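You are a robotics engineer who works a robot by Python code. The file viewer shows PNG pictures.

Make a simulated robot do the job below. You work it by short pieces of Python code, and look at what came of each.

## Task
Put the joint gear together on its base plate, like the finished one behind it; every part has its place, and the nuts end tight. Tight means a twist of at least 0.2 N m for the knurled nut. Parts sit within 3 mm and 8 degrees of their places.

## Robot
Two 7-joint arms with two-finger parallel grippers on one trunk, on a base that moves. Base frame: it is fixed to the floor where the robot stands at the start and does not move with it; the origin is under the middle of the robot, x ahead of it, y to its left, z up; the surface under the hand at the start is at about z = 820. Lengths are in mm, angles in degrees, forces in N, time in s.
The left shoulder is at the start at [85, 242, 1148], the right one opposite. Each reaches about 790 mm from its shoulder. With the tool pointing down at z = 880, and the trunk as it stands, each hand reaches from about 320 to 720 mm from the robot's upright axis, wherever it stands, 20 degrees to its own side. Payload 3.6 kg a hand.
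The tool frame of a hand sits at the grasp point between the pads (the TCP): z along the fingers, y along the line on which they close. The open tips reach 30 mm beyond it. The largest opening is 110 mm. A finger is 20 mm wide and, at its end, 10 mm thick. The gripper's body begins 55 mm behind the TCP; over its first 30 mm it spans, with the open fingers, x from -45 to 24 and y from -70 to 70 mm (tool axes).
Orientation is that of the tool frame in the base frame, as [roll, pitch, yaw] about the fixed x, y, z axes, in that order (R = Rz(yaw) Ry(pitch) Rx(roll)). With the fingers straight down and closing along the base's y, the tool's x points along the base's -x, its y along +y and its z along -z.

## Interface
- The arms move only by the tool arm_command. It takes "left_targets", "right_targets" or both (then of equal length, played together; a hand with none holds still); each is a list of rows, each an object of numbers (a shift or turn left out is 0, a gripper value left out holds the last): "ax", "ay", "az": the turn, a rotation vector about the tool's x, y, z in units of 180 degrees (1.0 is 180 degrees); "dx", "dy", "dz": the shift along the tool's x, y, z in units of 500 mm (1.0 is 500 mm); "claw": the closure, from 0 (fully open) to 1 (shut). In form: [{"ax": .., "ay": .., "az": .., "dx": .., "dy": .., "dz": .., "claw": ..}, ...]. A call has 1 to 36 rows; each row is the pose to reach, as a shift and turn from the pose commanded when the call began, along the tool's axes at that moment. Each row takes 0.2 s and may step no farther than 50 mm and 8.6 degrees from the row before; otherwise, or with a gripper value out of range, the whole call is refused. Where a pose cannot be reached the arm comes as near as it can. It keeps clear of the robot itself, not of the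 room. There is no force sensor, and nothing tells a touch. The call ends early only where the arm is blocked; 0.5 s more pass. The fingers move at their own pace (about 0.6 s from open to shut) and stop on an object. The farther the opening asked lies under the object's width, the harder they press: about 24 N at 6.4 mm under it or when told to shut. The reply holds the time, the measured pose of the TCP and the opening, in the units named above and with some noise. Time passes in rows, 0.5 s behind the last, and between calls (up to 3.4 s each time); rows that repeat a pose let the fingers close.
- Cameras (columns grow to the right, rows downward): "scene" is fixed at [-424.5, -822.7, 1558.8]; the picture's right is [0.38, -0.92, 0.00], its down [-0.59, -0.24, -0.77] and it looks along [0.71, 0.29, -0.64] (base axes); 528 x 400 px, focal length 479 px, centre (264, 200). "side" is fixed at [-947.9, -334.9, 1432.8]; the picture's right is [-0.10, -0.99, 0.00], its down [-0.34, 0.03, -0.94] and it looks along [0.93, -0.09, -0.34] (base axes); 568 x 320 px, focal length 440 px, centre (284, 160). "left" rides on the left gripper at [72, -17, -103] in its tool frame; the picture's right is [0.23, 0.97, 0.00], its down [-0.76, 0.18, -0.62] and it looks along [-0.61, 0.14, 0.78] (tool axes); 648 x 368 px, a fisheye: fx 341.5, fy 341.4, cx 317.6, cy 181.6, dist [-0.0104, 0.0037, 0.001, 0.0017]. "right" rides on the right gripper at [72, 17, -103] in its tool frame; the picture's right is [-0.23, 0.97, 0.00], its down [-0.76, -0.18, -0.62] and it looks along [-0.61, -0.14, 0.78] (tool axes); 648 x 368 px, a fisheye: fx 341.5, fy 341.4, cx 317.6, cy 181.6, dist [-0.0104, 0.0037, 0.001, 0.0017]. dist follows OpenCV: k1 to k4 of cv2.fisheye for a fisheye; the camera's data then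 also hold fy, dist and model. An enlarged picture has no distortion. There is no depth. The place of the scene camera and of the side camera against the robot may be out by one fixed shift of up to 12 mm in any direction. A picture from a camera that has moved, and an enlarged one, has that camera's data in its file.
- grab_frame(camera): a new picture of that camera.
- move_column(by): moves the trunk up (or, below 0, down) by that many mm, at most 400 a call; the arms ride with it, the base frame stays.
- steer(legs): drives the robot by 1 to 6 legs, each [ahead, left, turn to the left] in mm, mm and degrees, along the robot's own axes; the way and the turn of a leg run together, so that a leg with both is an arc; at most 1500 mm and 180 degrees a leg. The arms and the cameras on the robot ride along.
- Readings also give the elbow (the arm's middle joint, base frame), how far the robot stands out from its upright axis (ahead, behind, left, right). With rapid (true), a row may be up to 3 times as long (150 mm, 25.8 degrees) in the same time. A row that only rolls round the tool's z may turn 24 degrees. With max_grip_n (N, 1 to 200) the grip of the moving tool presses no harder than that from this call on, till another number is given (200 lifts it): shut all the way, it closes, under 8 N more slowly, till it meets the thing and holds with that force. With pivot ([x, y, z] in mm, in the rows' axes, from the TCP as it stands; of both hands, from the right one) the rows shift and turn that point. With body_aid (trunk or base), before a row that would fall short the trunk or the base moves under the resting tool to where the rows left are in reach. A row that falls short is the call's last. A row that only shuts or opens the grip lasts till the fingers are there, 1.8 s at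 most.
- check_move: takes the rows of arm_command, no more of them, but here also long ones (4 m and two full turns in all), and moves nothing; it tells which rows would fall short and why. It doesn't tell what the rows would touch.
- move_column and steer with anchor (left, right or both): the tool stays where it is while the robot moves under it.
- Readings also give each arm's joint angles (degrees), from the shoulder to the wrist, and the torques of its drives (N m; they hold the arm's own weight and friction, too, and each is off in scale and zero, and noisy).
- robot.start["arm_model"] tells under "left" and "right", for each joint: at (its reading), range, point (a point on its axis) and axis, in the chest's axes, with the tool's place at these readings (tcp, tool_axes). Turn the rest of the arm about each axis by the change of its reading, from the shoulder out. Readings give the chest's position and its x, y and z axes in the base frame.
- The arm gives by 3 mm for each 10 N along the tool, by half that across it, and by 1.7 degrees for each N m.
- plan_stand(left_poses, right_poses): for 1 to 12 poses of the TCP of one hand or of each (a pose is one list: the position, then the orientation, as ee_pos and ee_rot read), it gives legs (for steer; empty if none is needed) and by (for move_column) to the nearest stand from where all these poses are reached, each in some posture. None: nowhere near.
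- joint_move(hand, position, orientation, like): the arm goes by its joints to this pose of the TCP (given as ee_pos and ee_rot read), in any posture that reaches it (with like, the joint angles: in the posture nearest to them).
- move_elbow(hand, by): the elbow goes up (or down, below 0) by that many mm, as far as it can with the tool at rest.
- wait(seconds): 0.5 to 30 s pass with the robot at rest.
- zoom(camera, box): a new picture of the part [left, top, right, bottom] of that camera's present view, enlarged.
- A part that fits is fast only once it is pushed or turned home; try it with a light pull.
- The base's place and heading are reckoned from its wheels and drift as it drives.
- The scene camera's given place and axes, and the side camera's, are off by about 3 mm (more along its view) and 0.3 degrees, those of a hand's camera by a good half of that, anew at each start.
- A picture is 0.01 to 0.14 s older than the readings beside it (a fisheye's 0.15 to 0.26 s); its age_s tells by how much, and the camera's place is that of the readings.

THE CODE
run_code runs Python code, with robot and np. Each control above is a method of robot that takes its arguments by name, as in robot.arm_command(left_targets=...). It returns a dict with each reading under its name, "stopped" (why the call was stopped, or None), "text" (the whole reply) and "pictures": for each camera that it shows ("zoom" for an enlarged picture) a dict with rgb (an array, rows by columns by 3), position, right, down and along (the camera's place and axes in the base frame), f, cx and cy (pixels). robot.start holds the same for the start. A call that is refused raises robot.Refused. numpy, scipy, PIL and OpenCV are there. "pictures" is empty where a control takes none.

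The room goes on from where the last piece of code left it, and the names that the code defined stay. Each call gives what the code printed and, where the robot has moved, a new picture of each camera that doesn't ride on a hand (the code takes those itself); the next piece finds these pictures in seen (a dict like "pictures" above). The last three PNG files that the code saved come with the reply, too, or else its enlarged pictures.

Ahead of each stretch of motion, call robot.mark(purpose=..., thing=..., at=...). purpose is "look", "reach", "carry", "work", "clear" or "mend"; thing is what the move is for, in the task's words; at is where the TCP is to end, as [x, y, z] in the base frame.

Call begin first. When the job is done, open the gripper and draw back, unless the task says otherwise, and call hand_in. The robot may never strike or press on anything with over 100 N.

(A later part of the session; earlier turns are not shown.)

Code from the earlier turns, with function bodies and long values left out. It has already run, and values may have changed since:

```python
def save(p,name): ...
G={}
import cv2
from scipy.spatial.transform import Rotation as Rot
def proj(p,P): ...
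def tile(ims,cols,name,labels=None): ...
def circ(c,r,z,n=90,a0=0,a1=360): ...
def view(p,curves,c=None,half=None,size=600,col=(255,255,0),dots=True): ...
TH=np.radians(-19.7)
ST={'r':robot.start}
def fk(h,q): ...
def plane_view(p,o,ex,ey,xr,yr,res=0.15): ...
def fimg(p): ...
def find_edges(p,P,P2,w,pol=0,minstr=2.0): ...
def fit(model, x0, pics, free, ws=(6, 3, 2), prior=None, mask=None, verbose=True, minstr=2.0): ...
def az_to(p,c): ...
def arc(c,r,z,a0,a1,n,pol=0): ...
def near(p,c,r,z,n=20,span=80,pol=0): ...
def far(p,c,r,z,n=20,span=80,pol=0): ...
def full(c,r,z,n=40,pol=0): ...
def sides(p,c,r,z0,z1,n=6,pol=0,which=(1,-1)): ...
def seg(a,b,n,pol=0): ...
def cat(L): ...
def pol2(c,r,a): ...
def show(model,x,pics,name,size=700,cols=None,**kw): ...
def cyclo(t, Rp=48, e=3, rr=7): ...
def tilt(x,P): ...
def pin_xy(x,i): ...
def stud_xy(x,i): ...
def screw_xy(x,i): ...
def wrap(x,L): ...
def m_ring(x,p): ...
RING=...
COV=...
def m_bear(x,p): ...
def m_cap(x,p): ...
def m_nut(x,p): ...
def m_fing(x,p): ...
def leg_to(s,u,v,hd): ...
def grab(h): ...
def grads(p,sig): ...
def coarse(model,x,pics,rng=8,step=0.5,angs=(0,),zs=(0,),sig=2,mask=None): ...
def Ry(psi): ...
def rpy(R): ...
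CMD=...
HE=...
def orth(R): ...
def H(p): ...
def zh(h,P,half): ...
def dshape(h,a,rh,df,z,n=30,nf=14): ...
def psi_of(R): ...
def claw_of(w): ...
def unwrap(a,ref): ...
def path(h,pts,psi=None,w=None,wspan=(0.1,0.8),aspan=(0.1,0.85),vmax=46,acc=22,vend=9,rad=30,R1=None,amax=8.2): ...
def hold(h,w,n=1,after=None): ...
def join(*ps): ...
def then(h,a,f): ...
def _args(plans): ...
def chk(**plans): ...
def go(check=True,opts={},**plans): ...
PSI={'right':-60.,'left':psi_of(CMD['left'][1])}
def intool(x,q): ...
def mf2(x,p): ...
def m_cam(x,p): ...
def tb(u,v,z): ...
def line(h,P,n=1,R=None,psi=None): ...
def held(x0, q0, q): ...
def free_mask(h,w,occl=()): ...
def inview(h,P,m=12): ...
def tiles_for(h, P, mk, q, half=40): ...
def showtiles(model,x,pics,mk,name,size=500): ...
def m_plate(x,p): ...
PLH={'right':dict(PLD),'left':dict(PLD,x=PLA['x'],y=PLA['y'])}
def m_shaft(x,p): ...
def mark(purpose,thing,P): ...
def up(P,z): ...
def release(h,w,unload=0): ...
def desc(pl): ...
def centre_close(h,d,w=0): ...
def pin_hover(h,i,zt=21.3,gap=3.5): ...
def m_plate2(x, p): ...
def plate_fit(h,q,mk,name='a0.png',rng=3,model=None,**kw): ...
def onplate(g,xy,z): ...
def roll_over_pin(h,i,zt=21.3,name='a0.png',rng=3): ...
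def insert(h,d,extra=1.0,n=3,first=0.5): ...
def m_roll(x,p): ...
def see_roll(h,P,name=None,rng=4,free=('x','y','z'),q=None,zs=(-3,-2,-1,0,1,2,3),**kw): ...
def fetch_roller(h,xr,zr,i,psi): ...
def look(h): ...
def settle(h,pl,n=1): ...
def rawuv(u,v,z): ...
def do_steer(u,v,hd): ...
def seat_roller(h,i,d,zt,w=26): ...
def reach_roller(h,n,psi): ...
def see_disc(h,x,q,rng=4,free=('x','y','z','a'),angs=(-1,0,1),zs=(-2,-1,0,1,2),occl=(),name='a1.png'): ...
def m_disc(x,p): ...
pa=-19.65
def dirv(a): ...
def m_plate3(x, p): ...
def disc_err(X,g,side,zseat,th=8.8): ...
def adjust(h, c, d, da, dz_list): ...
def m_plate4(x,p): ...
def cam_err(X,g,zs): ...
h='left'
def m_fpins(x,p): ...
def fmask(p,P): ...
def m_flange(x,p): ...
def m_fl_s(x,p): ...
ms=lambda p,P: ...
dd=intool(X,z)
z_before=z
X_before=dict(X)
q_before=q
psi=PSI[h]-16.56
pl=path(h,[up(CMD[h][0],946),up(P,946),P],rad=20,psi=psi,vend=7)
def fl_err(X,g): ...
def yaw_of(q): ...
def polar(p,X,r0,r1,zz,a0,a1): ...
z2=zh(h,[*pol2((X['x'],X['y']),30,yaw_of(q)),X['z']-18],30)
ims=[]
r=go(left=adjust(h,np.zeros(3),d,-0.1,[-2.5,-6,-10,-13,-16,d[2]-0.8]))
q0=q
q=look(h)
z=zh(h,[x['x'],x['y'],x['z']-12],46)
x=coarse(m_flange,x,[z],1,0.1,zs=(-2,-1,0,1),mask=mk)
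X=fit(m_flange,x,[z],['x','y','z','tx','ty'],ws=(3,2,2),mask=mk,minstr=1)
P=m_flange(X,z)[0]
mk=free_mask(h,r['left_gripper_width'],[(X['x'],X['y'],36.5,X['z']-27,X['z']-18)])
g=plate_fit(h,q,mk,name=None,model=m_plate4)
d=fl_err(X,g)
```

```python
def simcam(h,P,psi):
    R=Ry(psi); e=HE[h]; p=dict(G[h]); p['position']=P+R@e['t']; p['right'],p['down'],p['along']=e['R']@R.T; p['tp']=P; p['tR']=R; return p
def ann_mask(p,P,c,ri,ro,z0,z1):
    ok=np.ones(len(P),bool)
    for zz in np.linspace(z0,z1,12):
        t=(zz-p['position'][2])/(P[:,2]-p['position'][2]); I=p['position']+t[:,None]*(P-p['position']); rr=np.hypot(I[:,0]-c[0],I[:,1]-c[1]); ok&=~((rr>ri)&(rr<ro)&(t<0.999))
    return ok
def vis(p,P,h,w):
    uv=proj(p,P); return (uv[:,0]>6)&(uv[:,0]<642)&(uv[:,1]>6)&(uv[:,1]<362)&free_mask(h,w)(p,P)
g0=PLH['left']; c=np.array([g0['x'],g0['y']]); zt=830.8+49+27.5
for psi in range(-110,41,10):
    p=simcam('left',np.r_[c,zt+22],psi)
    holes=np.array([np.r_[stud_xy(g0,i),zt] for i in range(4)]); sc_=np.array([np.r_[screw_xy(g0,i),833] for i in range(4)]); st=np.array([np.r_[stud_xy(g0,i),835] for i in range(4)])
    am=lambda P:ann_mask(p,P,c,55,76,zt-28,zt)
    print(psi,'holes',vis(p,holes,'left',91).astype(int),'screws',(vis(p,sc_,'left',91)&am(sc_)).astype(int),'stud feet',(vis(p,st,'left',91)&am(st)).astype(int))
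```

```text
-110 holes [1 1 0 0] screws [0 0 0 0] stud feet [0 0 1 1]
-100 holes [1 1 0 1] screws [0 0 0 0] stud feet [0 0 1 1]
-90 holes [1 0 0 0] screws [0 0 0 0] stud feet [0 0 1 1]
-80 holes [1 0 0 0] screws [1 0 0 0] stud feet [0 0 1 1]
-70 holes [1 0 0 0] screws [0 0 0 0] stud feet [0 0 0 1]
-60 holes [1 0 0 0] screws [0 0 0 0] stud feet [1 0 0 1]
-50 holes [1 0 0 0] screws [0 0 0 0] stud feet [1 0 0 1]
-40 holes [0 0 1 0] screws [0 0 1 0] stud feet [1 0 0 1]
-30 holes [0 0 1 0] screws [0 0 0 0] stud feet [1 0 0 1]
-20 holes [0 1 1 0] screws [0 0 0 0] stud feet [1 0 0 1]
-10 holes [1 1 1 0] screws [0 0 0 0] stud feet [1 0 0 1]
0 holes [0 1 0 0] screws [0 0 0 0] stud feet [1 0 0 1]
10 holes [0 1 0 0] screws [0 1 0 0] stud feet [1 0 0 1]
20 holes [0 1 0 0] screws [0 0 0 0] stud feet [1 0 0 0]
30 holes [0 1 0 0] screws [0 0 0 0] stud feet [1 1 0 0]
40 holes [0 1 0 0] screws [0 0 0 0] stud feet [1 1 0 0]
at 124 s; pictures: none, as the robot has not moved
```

```python
mark('clear','output flange',up(CMD[h][0],920)); go(check=False,left=release(h,46))
x=dict(RING,x=RING['x']+5.3,y=RING['y']+1.2,z=853.6,ro=74.5,ri=56.3,rh=3.4,ch=0.8,h=27,tx=0,ty=0)
P=np.array([x['x']+0.3,x['y'],853.6+22+2.2]); mark('reach','housing ring',P)
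pl=path(h,[up(CMD[h][0],926),up(P,915),P],rad=24,psi=-3,w=78,wspan=(0.2,1),aspan=(0.1,0.85)); desc(pl); r=go(left=pl)
def m_ring(x,p):
    c=(x['x'],x['y']);z=x['z'];ch=x['ch']
    L=[full(c,x['ro'],z-ch,120),full(c,x['ri'],z-ch,100),full(c,x['ri']+ch,z,100)]
    for i in range(4):
        q_=pol2(c,x['Rs'],x['a']+90*i); L+=[full(q_,x['rh'],z-x['ch2'],20),full(q_,x['rh']+x['ch2'],z,20)]
    return wrap(x,L)
x['ch2']=0.8
def see_ring(h,x,q,rng=4,free=('x','y','z','a'),angs=(-1,0,1),zs=(-2,-1,0,1,2),name='a1.png',half=50):
    mk=free_mask(h,ST['r'][h+'_gripper_width']); TP=tiles_for(h,m_ring(x,q)[0],mk,q,half=half)
    x=coarse(m_ring,x,TP,rng,0.25,angs=angs,zs=zs,sig=2,mask=mk); x=fit(m_ring,x,TP,[k_ for k_ in free if k_ in('x','y','z','a','tx','ty','ro','ri')],ws=(6,4),mask=mk,minstr=1,verbose=False); x=fit(m_ring,x,TP,list(free),ws=(3,2),mask=mk,minstr=1)
    if name: showtiles(m_ring,x,TP,mk,name,500)
    print('ring in tool',intool(x,q)); ST['TP']=TP; return x
q=look(h); save(q,'a0.png'); X=see_ring(h,x,q,free=('x','y','z','a','ro','ri','rh','ch','ch2'))
```

```text
left t 124.2 err [ 0.44 -0.25 -2.08] [0.18 0.13 0.16] w 45.6 q [  99.    2. -101.  101.  116.  -96.   53.] tq [9.24, 0.67, 5.1, 0.56, -0.03, -0.02, 0.07] elbow z 1133.5
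[[459, -250, 913], [475, -220, 925], [496, -182, 924], [517, -144, 923], [536, -108, 922], [555, -73, 921], [574, -38, 920], [594, -1, 919], [614, 37, 917], [635, 75, 916], [653, 108, 913], [659, 119, 892], [659, 119, 878]]
13 rows: every row is in reach
left t 127.2 err [-0.59 -1.94 -0.8 ] [ 0.21  0.24 -0.  ] w 77.5 q [ 95.  20. -97.  40. 123. -97.  33.] tq [13.62, 1.01, 3.16, -0.28, -0.1, 0.01, 0.12] elbow z 1114.5
cam-tool minus cmd [-0.96 -0.66 -0.7 ] [ 0.27  0.03 -0.12]  reading minus cmd [-0.59 -2.34 -0.3 ] [ 0.17  0.15 -0.  ]
{'x': 658.85, 'y': -109.59, 'z': 853.99, 'a': 32.31, 'ro': 75.01, 'ri': 56.91, 'rh': 3.56, 'ch': 0.79, 'ch2': 0.81} n [113, 97, 50, 20] med 0.17
ring in tool [ 0.82  0.76 23.11]
at 128 s; pictures: scene, side, a0.png, a1.png
```

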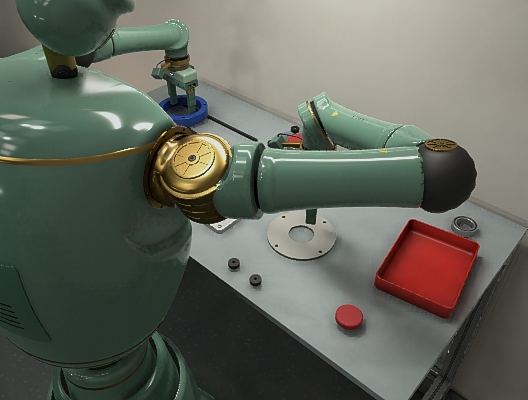

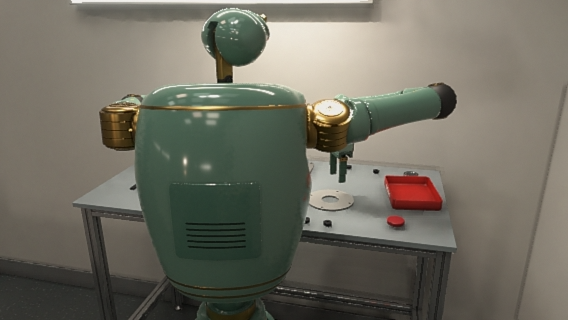

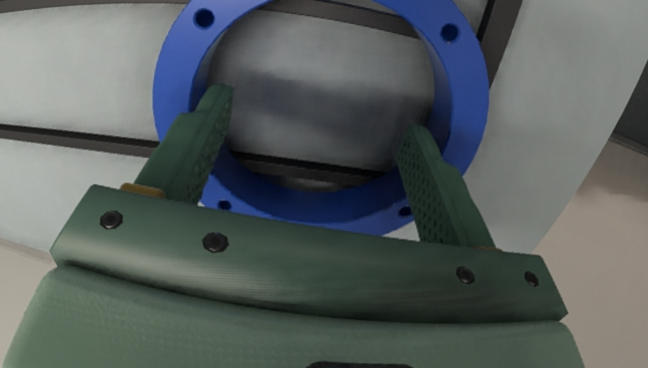

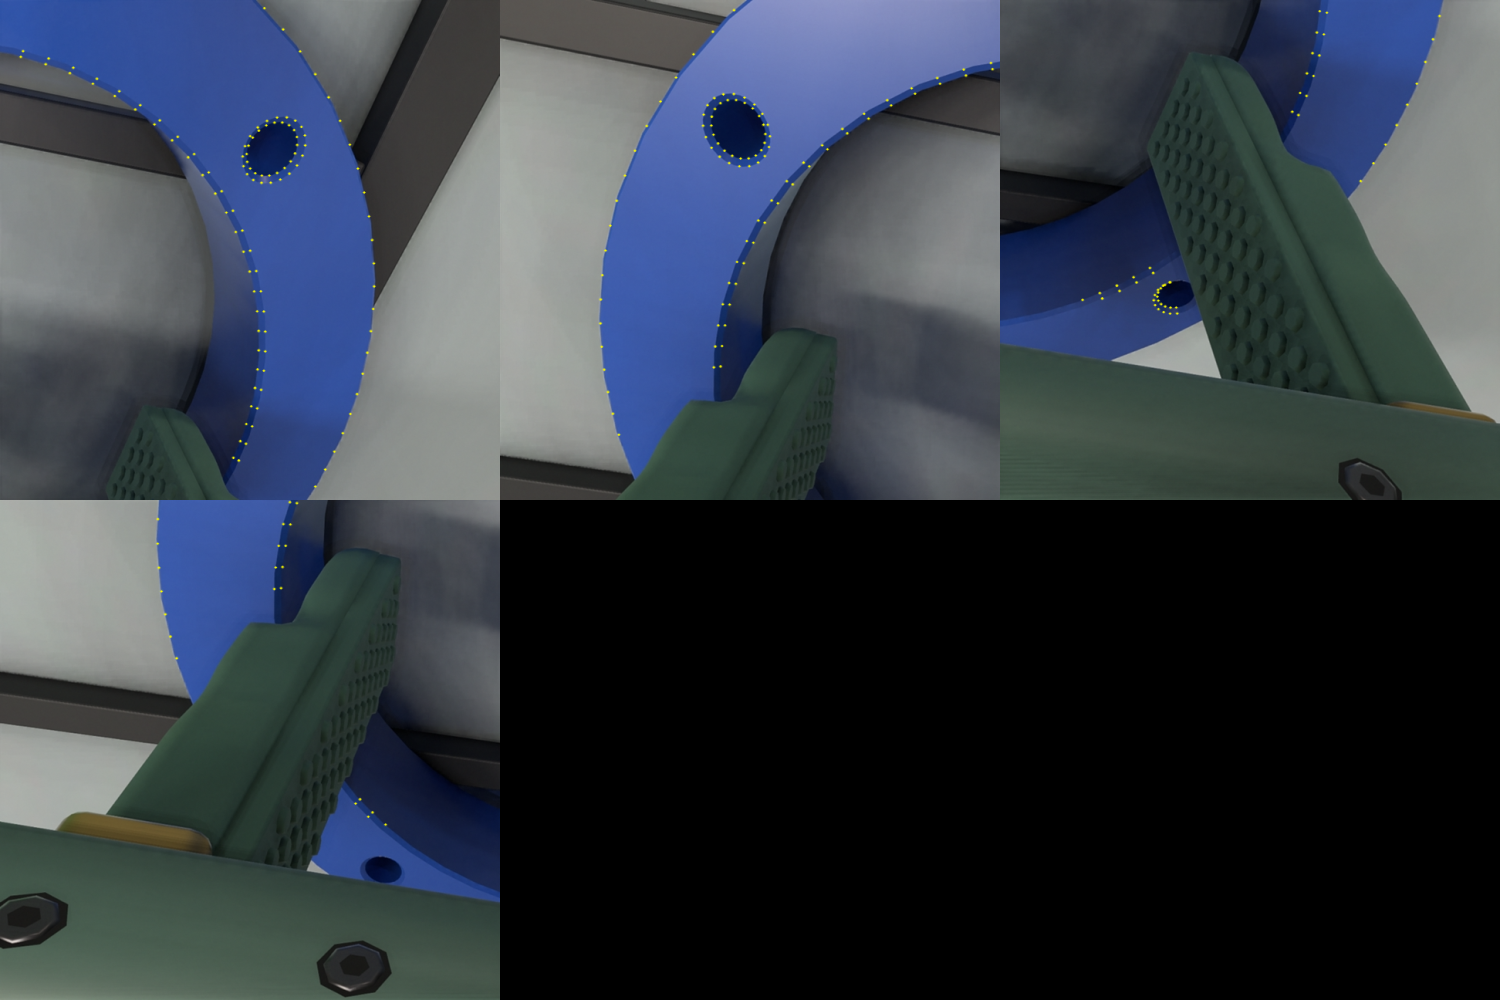

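```python
def free_mask(h,w,occl=()):
    def m(p,P):
        o=(p['position']-p['tp'])@p['tR']; Q=(P-p['tp'])@p['tR']; ok=np.ones(len(P),bool)
        boxes=[([-11,w/2-1,-60],[11,w/2+11,31]),([-11,-w/2-11,-60],[11,-w/2+1,31]),([-11,w/2,-60],[11,w/2+15.5,3.5]),([-11,-w/2-15.5,-60],[11,-w/2,3.5]),([-46,-72,-100],[24,72,-54.7])]
        d=Q-o
        for lo,hi in boxes:
            t1=(np.array(lo)-o)/d; t2=(np.array(hi)-o)/d; tn=np.minimum(t1,t2).max(1); tf=np.maximum(t1,t2).min(1); ok&=~((tn<tf)&(tn<0.995)&(tf>0))
        for oc in occl:
            cx,cy,r_,z0,z1=oc[:5]; ri=oc[5] if len(oc)>5 else -1
            for zz in np.linspace(z0,z1,10):
                t=(zz-p['position'][2])/(P[:,2]-p['position'][2]); I=p['position']+t[:,None]*(P-p['position']); rr=np.hypot(I[:,0]-cx,I[:,1]-cy); ok&=~((rr<r_)&(rr>ri)&(t<1))
        return ok
    return m
dd=intool(X,q); r=go(check=False,left=centre_close(h,[dd[0],dd[1]-0.2,1.6],w=110))
q=look(h); P=q['tp']+q['tR']@[0,0.2,21.5]; X=see_ring(h,dict(X,x=P[0],y=P[1],z=P[2]),q,rng=2,free=('x','y','z','a','tx','ty'),zs=(-1,0,1))
```

```text
left t 133.0 err [ 0.45 -2.28 -0.5 ] [ 0.17  0.15 -0.  ] w 94.6 q [ 95.  20. -97.  41. 122. -96.  33.] tq [12.12, 0.59, 2.99, -0.2, 0.16, -0.29, 0.05] elbow z 1115.3
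cam-tool minus cmd [-0.13 -0.62 -0.29] [ 0.19  0.04 -0.11]  reading minus cmd [ 0.45 -2.28 -0.5 ] [ 0.17  0.15 -0.  ]
{'x': 659.14, 'y': -109.39, 'z': 854.45, 'a': 32.25, 'tx': -0.0, 'ty': 0.01} n [108, 86, 79, 26] med 0.2
ring in tool [ 0.58  0.17 21.46]
at 136 s; pictures: scene, side, a1.png
```

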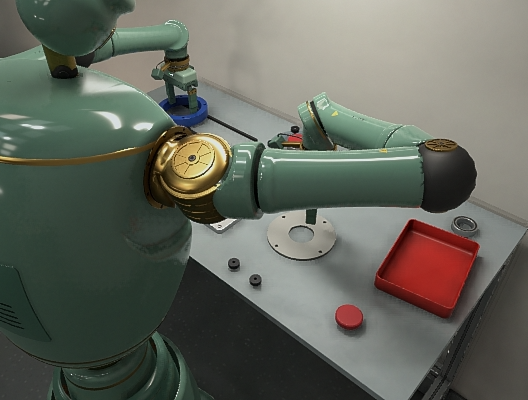

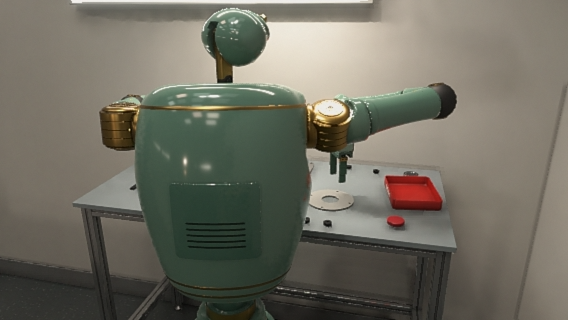

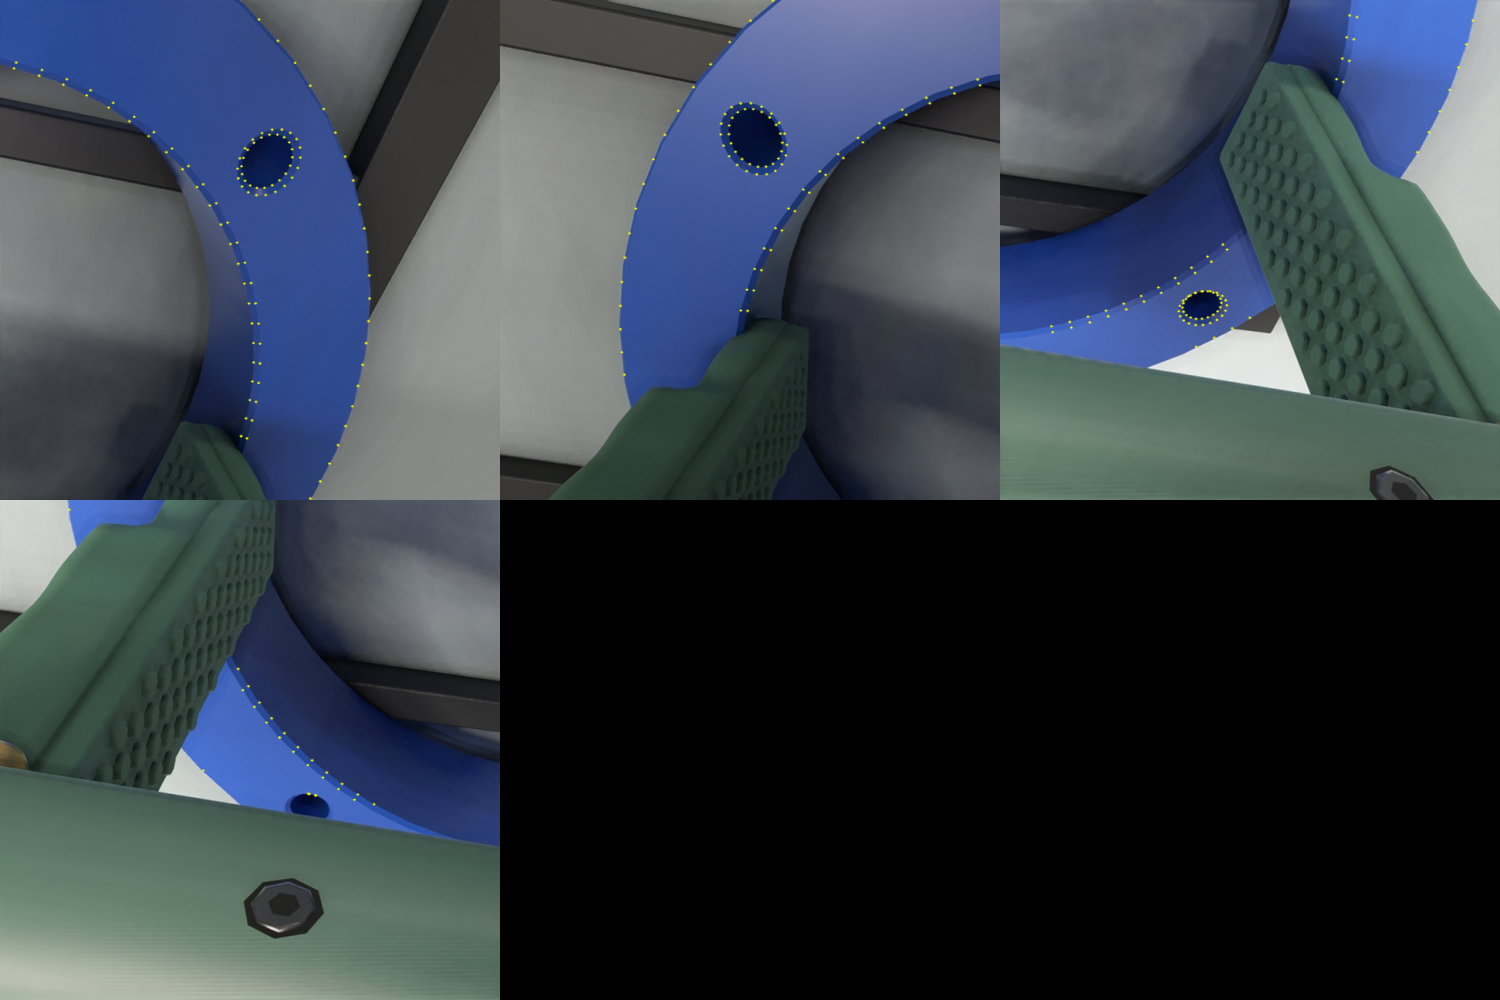

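```python
mark('carry','housing ring',[346.8,-390.8,880.5])
r=go(left=line(h,CMD[h][0]+[0,0,12],2))
q0=q; q=look(h); X=see_ring(h,held(X,q0,q),q,rng=1.5,free=('x','y','z','a','tx','ty'),zs=(-12,-9,-6,-4,-2,-1,0,1),angs=(0,)); print(ST['r']['left_gripper_width'],ST['r']['clock'])
```

```text
2 rows: every row is in reach
left t 137.0 err [ 0.95 -0.38 -2.4 ] [ 0.21  0.24 -0.  ] w 94.6 q [ 96.  21. -97.  42. 123. -98.  34.] tq [15.05, -0.07, 4.28, -0.85, 0.07, -0.1, 0.1] elbow z 1118.1
cam-tool minus cmd [ 0.27 -0.24 -2.32] [ 0.29  0.05 -0.03]  reading minus cmd [ 0.95 -0.88 -3.6 ] [ 0.21  0.24 -0.  ]
{'x': 659.54, 'y': -109.01, 'z': 864.37, 'a': 32.36, 'tx': 0.15, 'ty': 0.01} n [108, 86, 78, 26] med 0.18
ring in tool [ 0.56  0.14 21.5 ]
94.6 137.7
at 140 s; pictures: scene, side, a1.png
```

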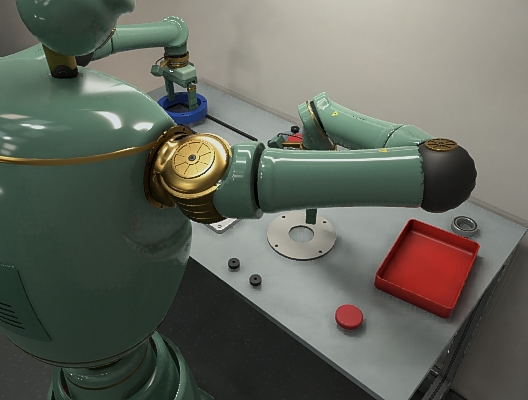

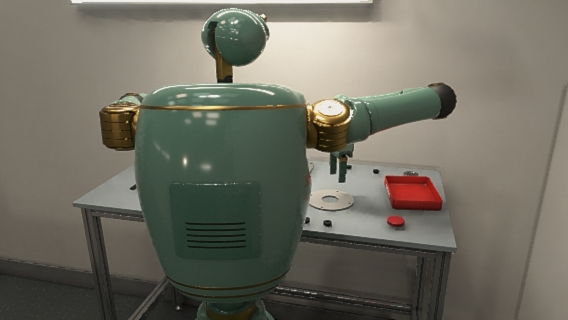

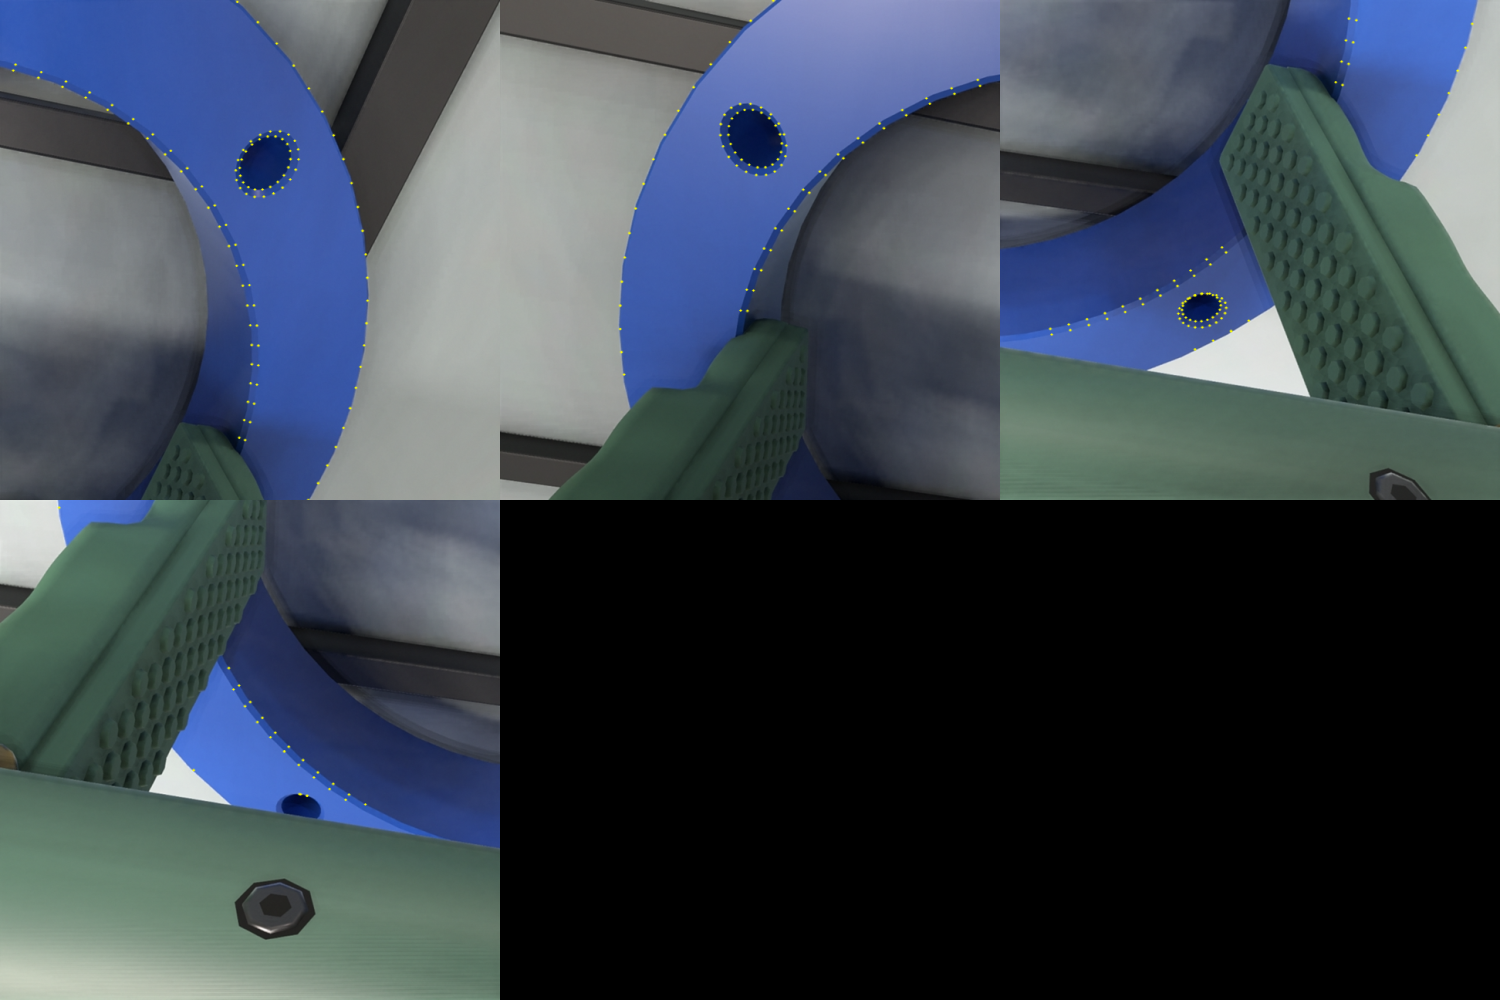

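```python
def m_rbot(x,p): return wrap(x,[far(p,(x['x'],x['y']),x['ri'],x['z']-x['h']+0.8,60,100)])
mk=free_mask(h,94.6); y=X
for h0 in (27,28.5): y=fit(m_rbot,dict(X,h=h0),ST['TP'],['h'],ws=(6,3),mask=mk)
X['h']=y['h']; inT=intool(X,q)
psi=PSI[h]+((pa+45)-X['a']+45)%90-45; P=np.array([346.8,-390.8,830.8+45.9+4+X['h']])-Ry(psi)@inT+[0.2,0,2.3]; print(psi,P)
pl=path(h,[up(CMD[h][0],941),up(P,943),P],rad=30,psi=psi,vend=6,vmax=40,acc=16); desc(pl); r=go(left=pl)
q0=q; q=look(h); save(q,'a2.png'); X=see_ring(h,held(X,q0,q),q,rng=1,free=('x','y','z','a','tx','ty'),zs=(-1,0,1),angs=(0,))
def m_plate5(x,p):
    P=[m_plate(dict(x,pins=[]),p)]
    for i in range(7):
        c=pin_xy(x,i); P.append(wrap(x,[full(c,6.5,x['z']+17.6,14),full(c,4.05,x['z']+18,10),full(c,1.75,x['z']+16.9,12)]))
    return cat(P)
mk=free_mask(h,94.6,[(X['x'],X['y'],76,X['z']-X['h'],X['z'],56),(X['x'],X['y'],36,849,857.5),(X['x'],X['y'],19,857,876)]); g=plate_fit(h,q,mk,model=m_plate5,rng=3)
def ring_err(X,g,zs):
    b=tilt(X,np.array([[X['x'],X['y'],X['z']-X['h']]]))[0]; d=onplate(g,(g['x'],g['y']),zs)-b; da=(g['a']+45-X['a']+45)%90-45; print('seat minus ring',d,'turn',da,'tilt',X['tx']-g['tx'],X['ty']-g['ty']); return d,da
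d,da=ring_err(X,g,0)
```

```text
{'h': 27.04} n [8, 4, 18, 18] med 0.17
{'h': 27.04} n [8, 4, 18, 18] med 0.15
-10.005976796208579 [ 347.42 -391.2   931.54]
[[658, 120, 908], [652, 108, 938], [633, 73, 941], [614, 38, 941], [596, 3, 942], [577, -31, 942], [558, -66, 942], [539, -101, 942], [521, -136, 942], [502, -171, 943], [484, -204, 943], [470, -230, 943], [461, -248, 940], [459, -251, 932]]
14 rows: every row is in reach
left t 144.9 err [ 0.08 -1.4  -3.14] [0.32 0.16 0.11] w 94.6 q [ 110.    1. -104.  102.  123.  -89.  101.] tq [10.41, 1.99, 6.45, -1.2, 0.12, 0.03, 0.03] elbow z 1193.3
cam-tool minus cmd [ 0.97 -0.51 -3.31] [0.31 0.21 0.03]  reading minus cmd [ 0.08 -1.2  -2.94] [0.24 0.21 0.11]
{'x': 348.03, 'y': -391.24, 'z': 906.74, 'a': 25.39, 'tx': 0.11, 'ty': 0.22} n [109, 87, 80, 26] med 0.24
ring in tool [ 0.42  0.17 21.49]
{'x': 347.42, 'y': -390.89, 'z': 830.98, 'a': -19.53, 'tx': -0.24, 'ty': -0.26} n [131, 126, 65, 54] med 0.93
seat minus ring [ -0.51   0.3  -48.73] turn 0.08094591267899887 tilt 0.3487361560103159 0.48055125794369813
at 151 s; pictures: scene, side, a2.png, a1.png, a0.png
```

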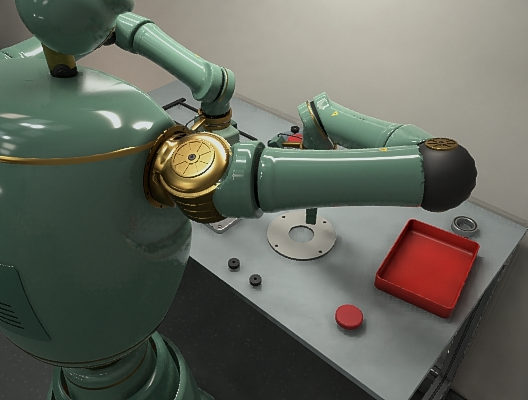

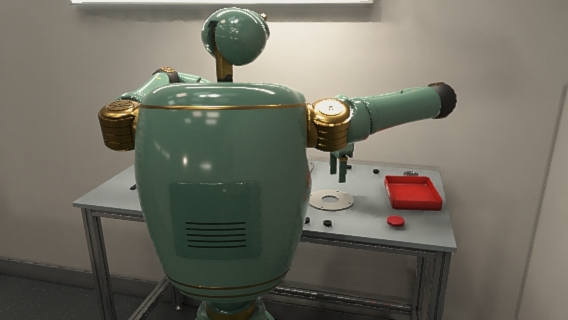

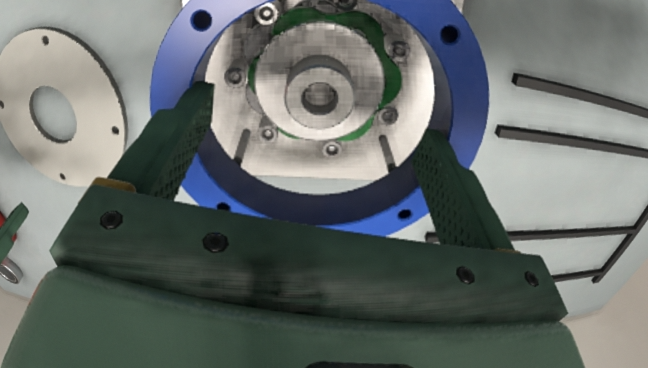

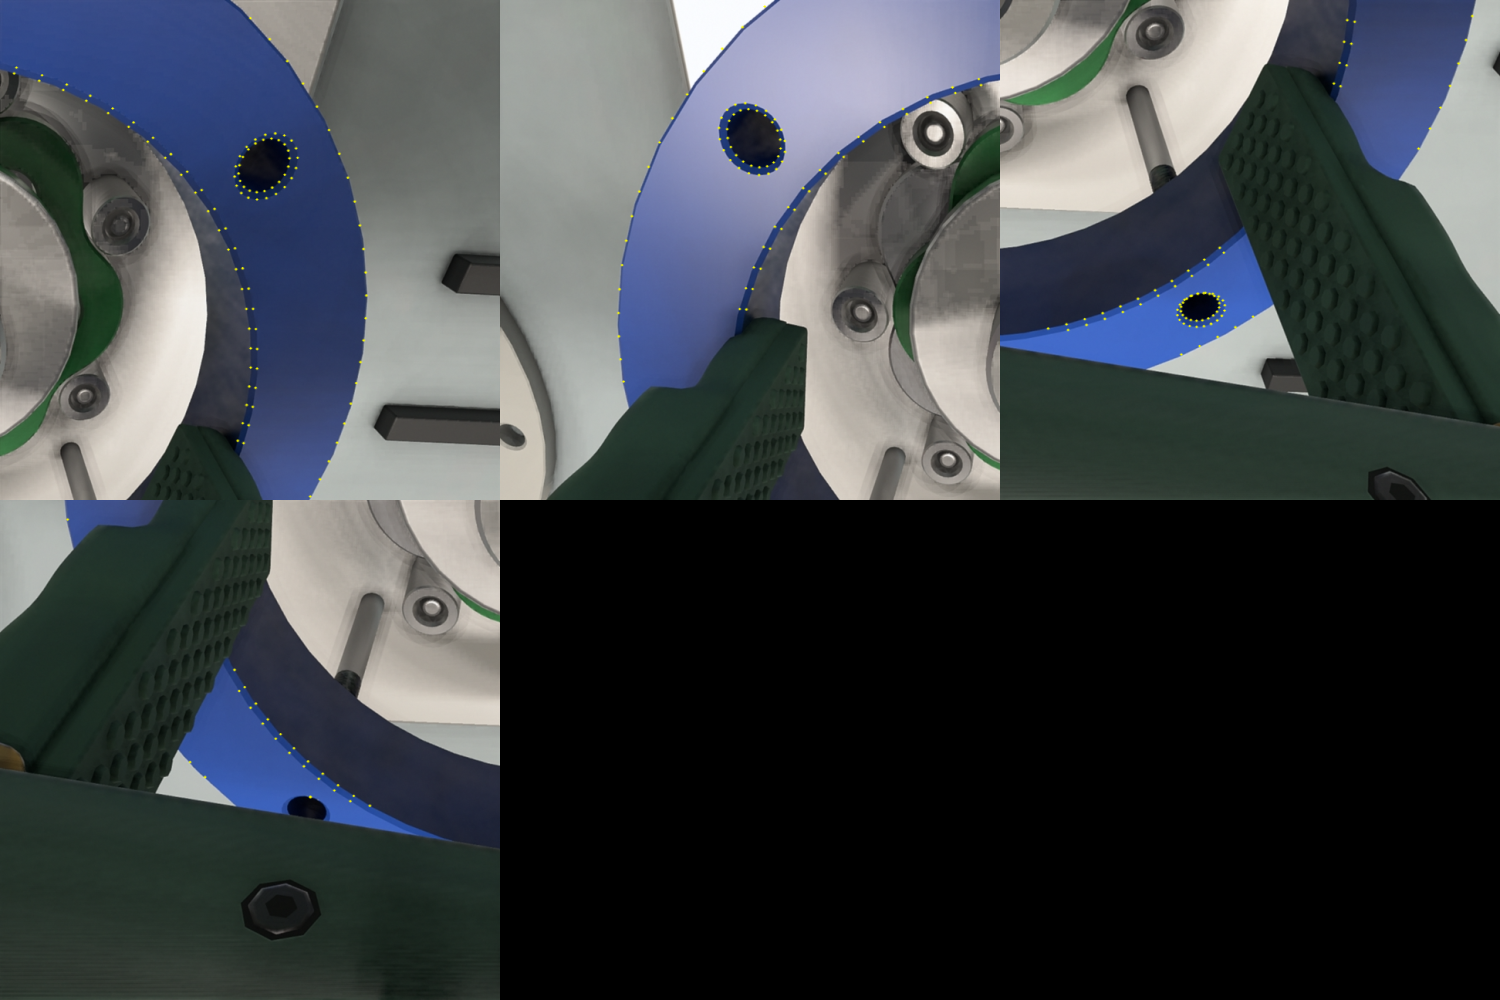

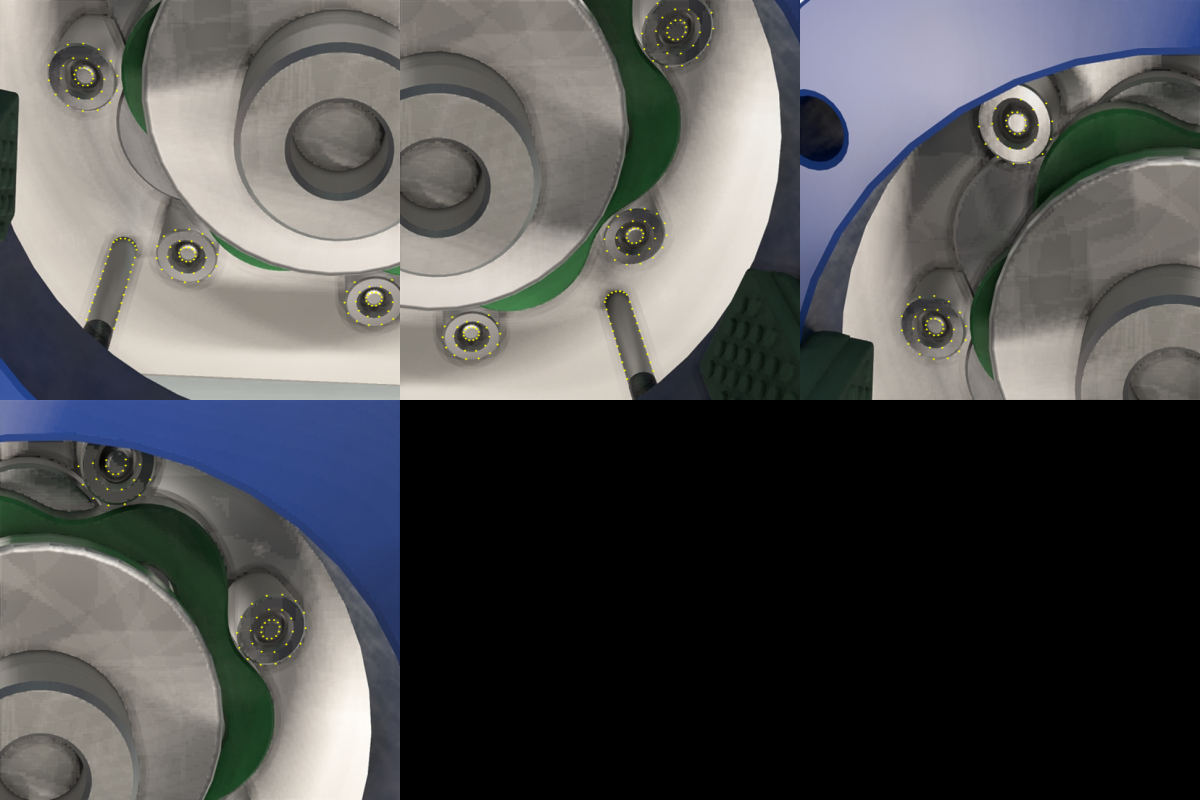

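```python
def level(h,pl,rv):
    Rm=Rot.from_rotvec(np.radians(rv)).as_matrix(); pl['poses']=[(p,Rm@R) for p,R in pl['poses']]; return pl
r=go(left=level(h,adjust(h,np.zeros(3),d+[-0.1,0.1,0],da,[-1.5,-4,-8,-12]),[-0.15,-0.2,0]))
q0=q; q=look(h); X=see_ring(h,held(X,q0,q),q,rng=1,free=('x','y','z','a','tx','ty'),zs=(-2,-1,0,1),angs=(0,),name=None)
mk=free_mask(h,94.6,[(X['x'],X['y'],76,X['z']-X['h'],X['z'],56),(X['x'],X['y'],36,849,857.5),(X['x'],X['y'],19,857,876)]); g=plate_fit(h,q,mk,name=None,model=m_plate5,rng=3)
d,da=ring_err(X,g,0); save(q,'a2.png')
```

```text
4 rows: every row is in reach
left t 154.0 err [ 0.09 -0.4  -4.04] [ 0.09 -0.11 -0.07] w 94.6 q [ 109.    1. -105.  102.  120.  -88.  102.] tq [10.3, 1.16, 6.33, -1.34, -0.01, 0.04, 0.1] elbow z 1184.1
cam-tool minus cmd [-0.99 -1.18 -3.75] [ 0.21 -0.29 -0.07]  reading minus cmd [-0.01 -0.5  -3.84] [ 0.09 -0.11 -0.07]
{'x': 345.73, 'y': -391.6, 'z': 894.33, 'a': 25.38, 'tx': -0.17, 'ty': -0.5} n [109, 87, 80, 25] med 0.22
ring in tool [ 0.42  0.17 21.46]
{'x': 345.97, 'y': -391.5, 'z': 832.0, 'a': -19.48, 'tx': 0.03, 'ty': -0.18} n [113, 104, 63, 68] med 0.83
seat minus ring [  0.01   0.18 -35.3 ] turn 0.13762746754547095 tilt -0.196261787588975 -0.32057320072172846
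at 160 s; pictures: scene, side, a2.png
```

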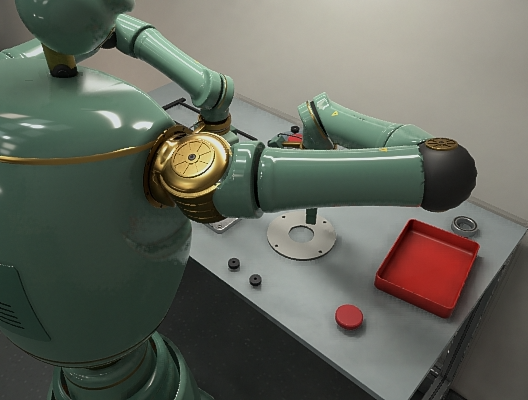

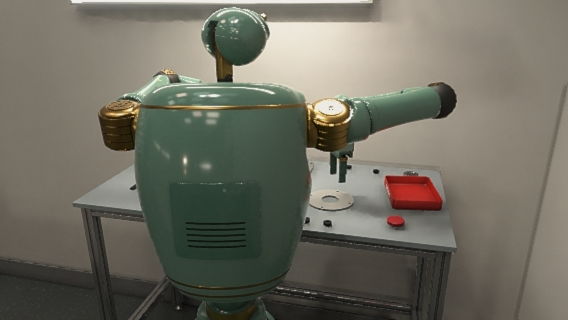

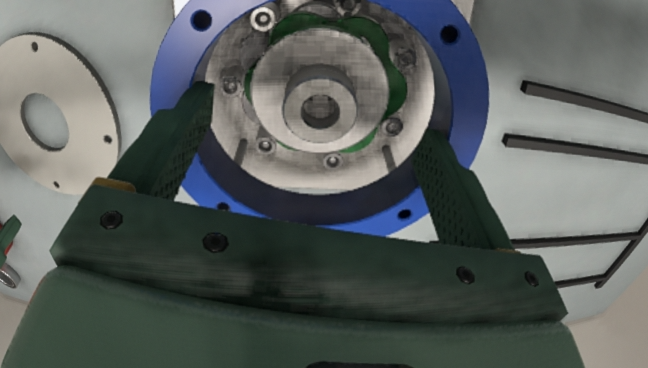

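```python
r=go(left=level(h,adjust(h,np.zeros(3),d*0.5,0.05,[-6,-14,-22,-29,-34,d[2]-1.6]),[0.05,0.15,0]))
q0=q; q=look(h); X=see_ring(h,held(X,q0,q),q,rng=1,free=('x','y','z','a','tx','ty'),zs=(-2,-1,0,1),angs=(0,),name=None)
def m_studs(x,p):
    L=[]
    for i in range(4):
        c=stud_xy(x,i); L+=[far(p,c,2.95,x['z']+x['hs']-1.2,10,70),near(p,c,x['rtip'],x['z']+x['hs'],14,100),sides(p,c,2.98,x['z']+35,x['z']+43,6)]
        c=screw_xy(x,i); L+=[near(p,c,x['rsc'],x['z'],12,80),far(p,c,x['rsc'],x['z']+x['hsc'],12,80)]
    return wrap(x,L)
mk=free_mask(h,94.6,[(X['x'],X['y'],76,X['z']-X['h'],X['z'],56),(X['x'],X['y'],19,857,876)]); g=plate_fit(h,q,mk,model=m_studs,rng=3)
d,da=ring_err(X,g,0); save(q,'a2.png')
```

```text
6 rows: every row is in reach
left t 163.3 err [ 1.19  0.41 -3.04] [ 0.04 -0.26 -0.22] w 94.6 q [ 104.    0. -108.  101.  115.  -85.  101.] tq [9.39, -0.56, 5.17, -0.08, 0.12, 0.12, 0.13] elbow z 1160.9
cam-tool minus cmd [-0.27  0.86 -2.52] [-0.03 -0.33 -0.07]  reading minus cmd [ 0.89  0.21 -3.14] [-0.14 -0.16 -0.03]
{'x': 346.42, 'y': -389.39, 'z': 858.5, 'a': 25.49, 'tx': -0.17, 'ty': -0.35} n [102, 83, 78, 26] med 0.41
ring in tool [ 0.49  0.32 21.62]
{'x': 346.71, 'y': -389.81, 'z': 831.17, 'a': -19.58, 'tx': 0.13, 'ty': -0.18} n [36, 35, 13] med 0.34
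seat minus ring [ 0.13 -0.34 -0.29] turn -0.07484464904408838 tilt -0.2974808622361069 -0.16339115562583217
at 168 s; pictures: scene, side, a0.png, a2.png
```

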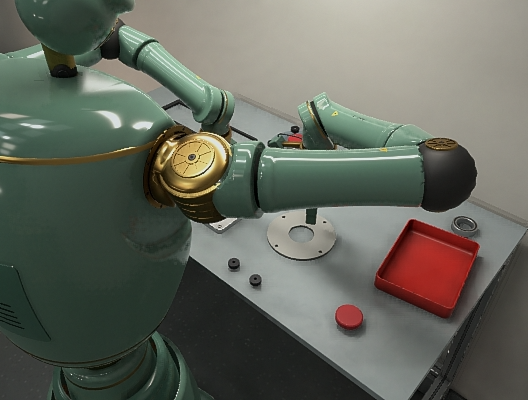

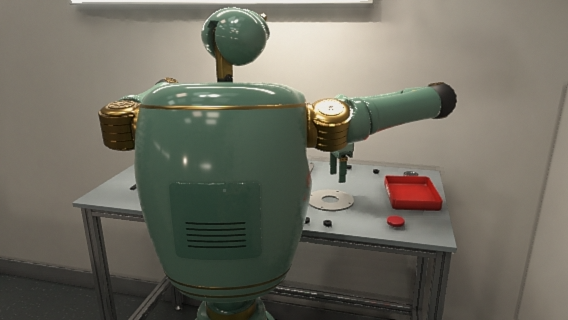

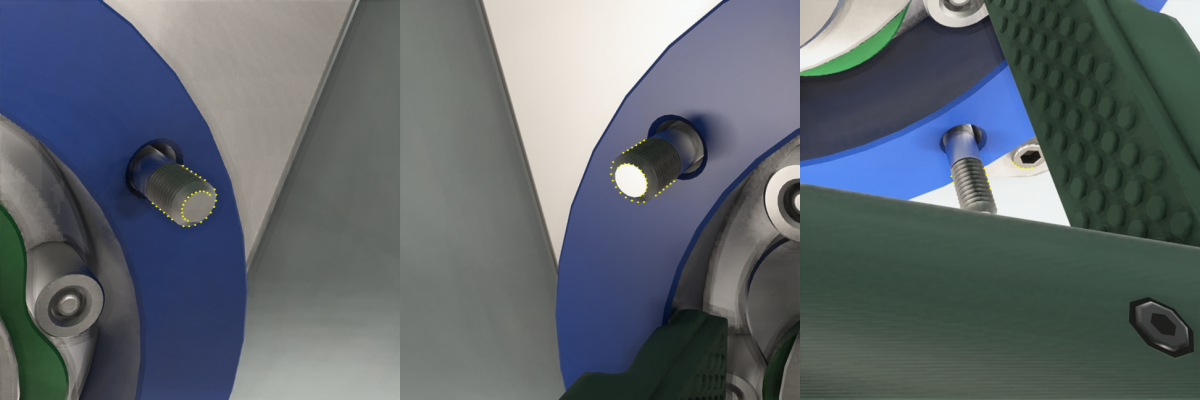

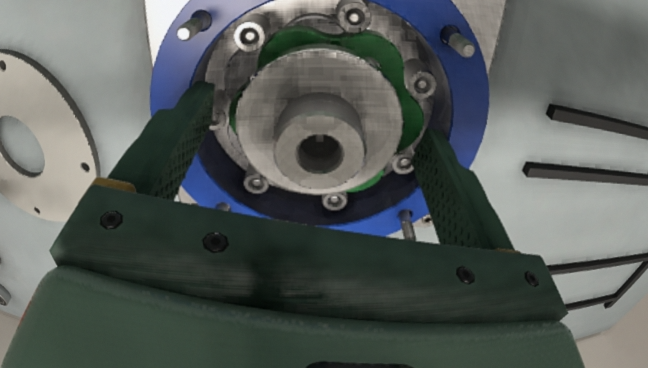

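```python
mark('clear','housing ring',rawuv(480,10,975)); go(check=False,left=release(h,85))
c=np.array([346.8,-391]); pts=np.vstack([circ(c,78,865,24),circ(c,66,880,24),circ(c,25,887,12)])
for psi in (-25,-35,-45,-55):
    print(psi,[int(vis(simcam('left',rawuv(u,v,z_),psi),pts,'left',110).sum()) for u,v,z_ in [(480,10,975),(480,10,1010),(450,0,1010),(430,0,1000),(520,10,1010)]],len(pts))
```

```text
left t 169.4 err [ 1.49  0.41 -2.64] [-0.14 -0.16 -0.03] w 84.3 q [ 104.    0. -108.  101.  115.  -85.  101.] tq [9.78, 0.19, 5.08, -0.1, 0.04, -0.03, 0.11] elbow z 1162.3
-25 [26, 42, 37, 26, 40] 60
-35 [19, 29, 20, 13, 36] 60
-45 [11, 14, 10, 3, 27] 60
-55 [0, 3, 3, 2, 13] 60
at 169 s; pictures: scene, side
```

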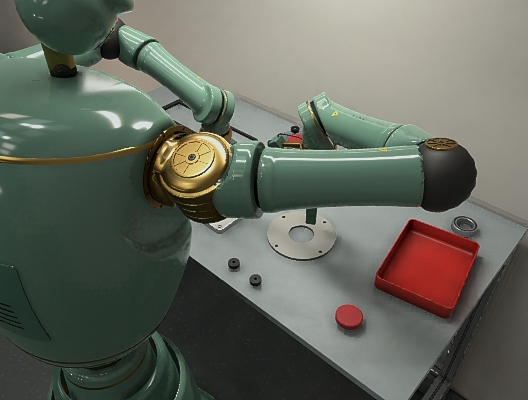

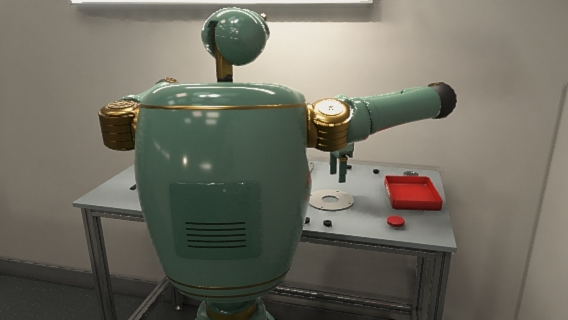

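```python
res_=[]
for psi in (-25,-20,-15,-10,-5):
  for u in (460,490,520):
    for v in (10,30):
      for z_ in (1000,1030,1060):
        res_.append((int(vis(simcam('left',rawuv(u,v,z_),psi),pts,'left',85).sum()),psi,u,v,z_))
res_.sort(key=lambda t:(-t[0],t[4],-t[3])); print(res_[:12]); print([t for t in res_ if t[4]==1030][:6])
```

```text
[(60, -25, 490, 10, 1030), (60, -20, 460, 10, 1030), (60, -25, 460, 30, 1060), (60, -25, 490, 30, 1060), (60, -20, 460, 30, 1060), (60, -25, 460, 10, 1060), (60, -25, 490, 10, 1060), (60, -20, 460, 10, 1060), (59, -25, 460, 10, 1030), (57, -15, 460, 30, 1060), (56, -25, 520, 30, 1060), (56, -20, 490, 30, 1060)]
[(60, -25, 490, 10, 1030), (60, -20, 460, 10, 1030), (59, -25, 460, 10, 1030), (55, -20, 460, 30, 1030), (55, -15, 460, 10, 1030), (53, -25, 460, 30, 1030)]
at 169 s; pictures: none, as the robot has not moved
```

```python
pll=path('left',[up(CMD['left'][0],935),rawuv(480,15,1035)],psi=-23,rad=35,aspan=(0.2,0.9))
h='right'; x=dict(COV,x=COV['x']+4.3,y=COV['y']-1.5,z=826.0,ro=75,ri=27,rh=3.55,ch=0.7,ch2=0.8,h=6.8,tx=0,ty=0,a=56.45)
th=x['a']; psi=th-np.degrees(TH)-90; P=np.array([x['x'],x['y'],826+26.2+1.5])+50*dirv(th); print(psi)
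plr=join(hold(h,None,3),path(h,[up(P,895),P],psi=psi,w=64,wspan=(0,1),aspan=(0,0.75),rad=25,vend=7)); desc(pll); desc(plr)
mark('reach','cover',P); r=go(left=pll,right=plr)
q=look(h); save(q,'a0.png'); X=see_ring(h,x,q,free=('x','y','z','a','ro','ri','rh','ch','ch2'))
```

```text
-13.849999999999994
[[458, -251, 905], [460, -232, 940], [463, -190, 958], [467, -148, 974], [470, -106, 990], [474, -63, 1006], [477, -25, 1020], [479, 1, 1030], [480, 15, 1035]]
[[500, -490, 926], [500, -490, 926], [500, -490, 926], [501, -476, 920], [502, -465, 914], [502, -455, 910], [503, -444, 905], [503, -434, 898], [504, -426, 886], [504, -423, 866], [504, -423, 854]]
11 rows: every row is in reach
left t 172.0 err [ 0.04  0.18 -2.  ] [ 0.14  0.15 -0.2 ] w 84.3 q [ 120.   45. -100.  111.  139. -108.   62.] tq [9.6, -1.45, 4.99, -1.73, -0.05, 0.02, 0.11] elbow z 1223.8
right t 172.0 err [-0.76  0.38  2.  ] [-0.22  0.03 -0.25] w 64.0 q [ 112.   54. -125.  129. -124.   78.  -99.] tq [11.79, -2.01, 4.92, 1.49, -0.18, -0.13, 0.21] elbow z 1167.8
cam-tool minus cmd [-0.14  0.74  2.05] [-0.21 -0.17 -0.18]  reading minus cmd [-0.76  0.38  2.3 ] [-0.22  0.03 -0.25]
{'x': 304.73, 'y': -608.24, 'z': 826.84, 'a': 56.52, 'ro': 74.93, 'ri': 27.31, 'rh': 3.54, 'ch': 0.81, 'ch2': 0.82} n [148, 74, 133, 109, 94, 115] med 0.21
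ring in tool [  0.05 -48.85  28.99]
at 173 s; pictures: scene, side, a0.png, a1.png
```

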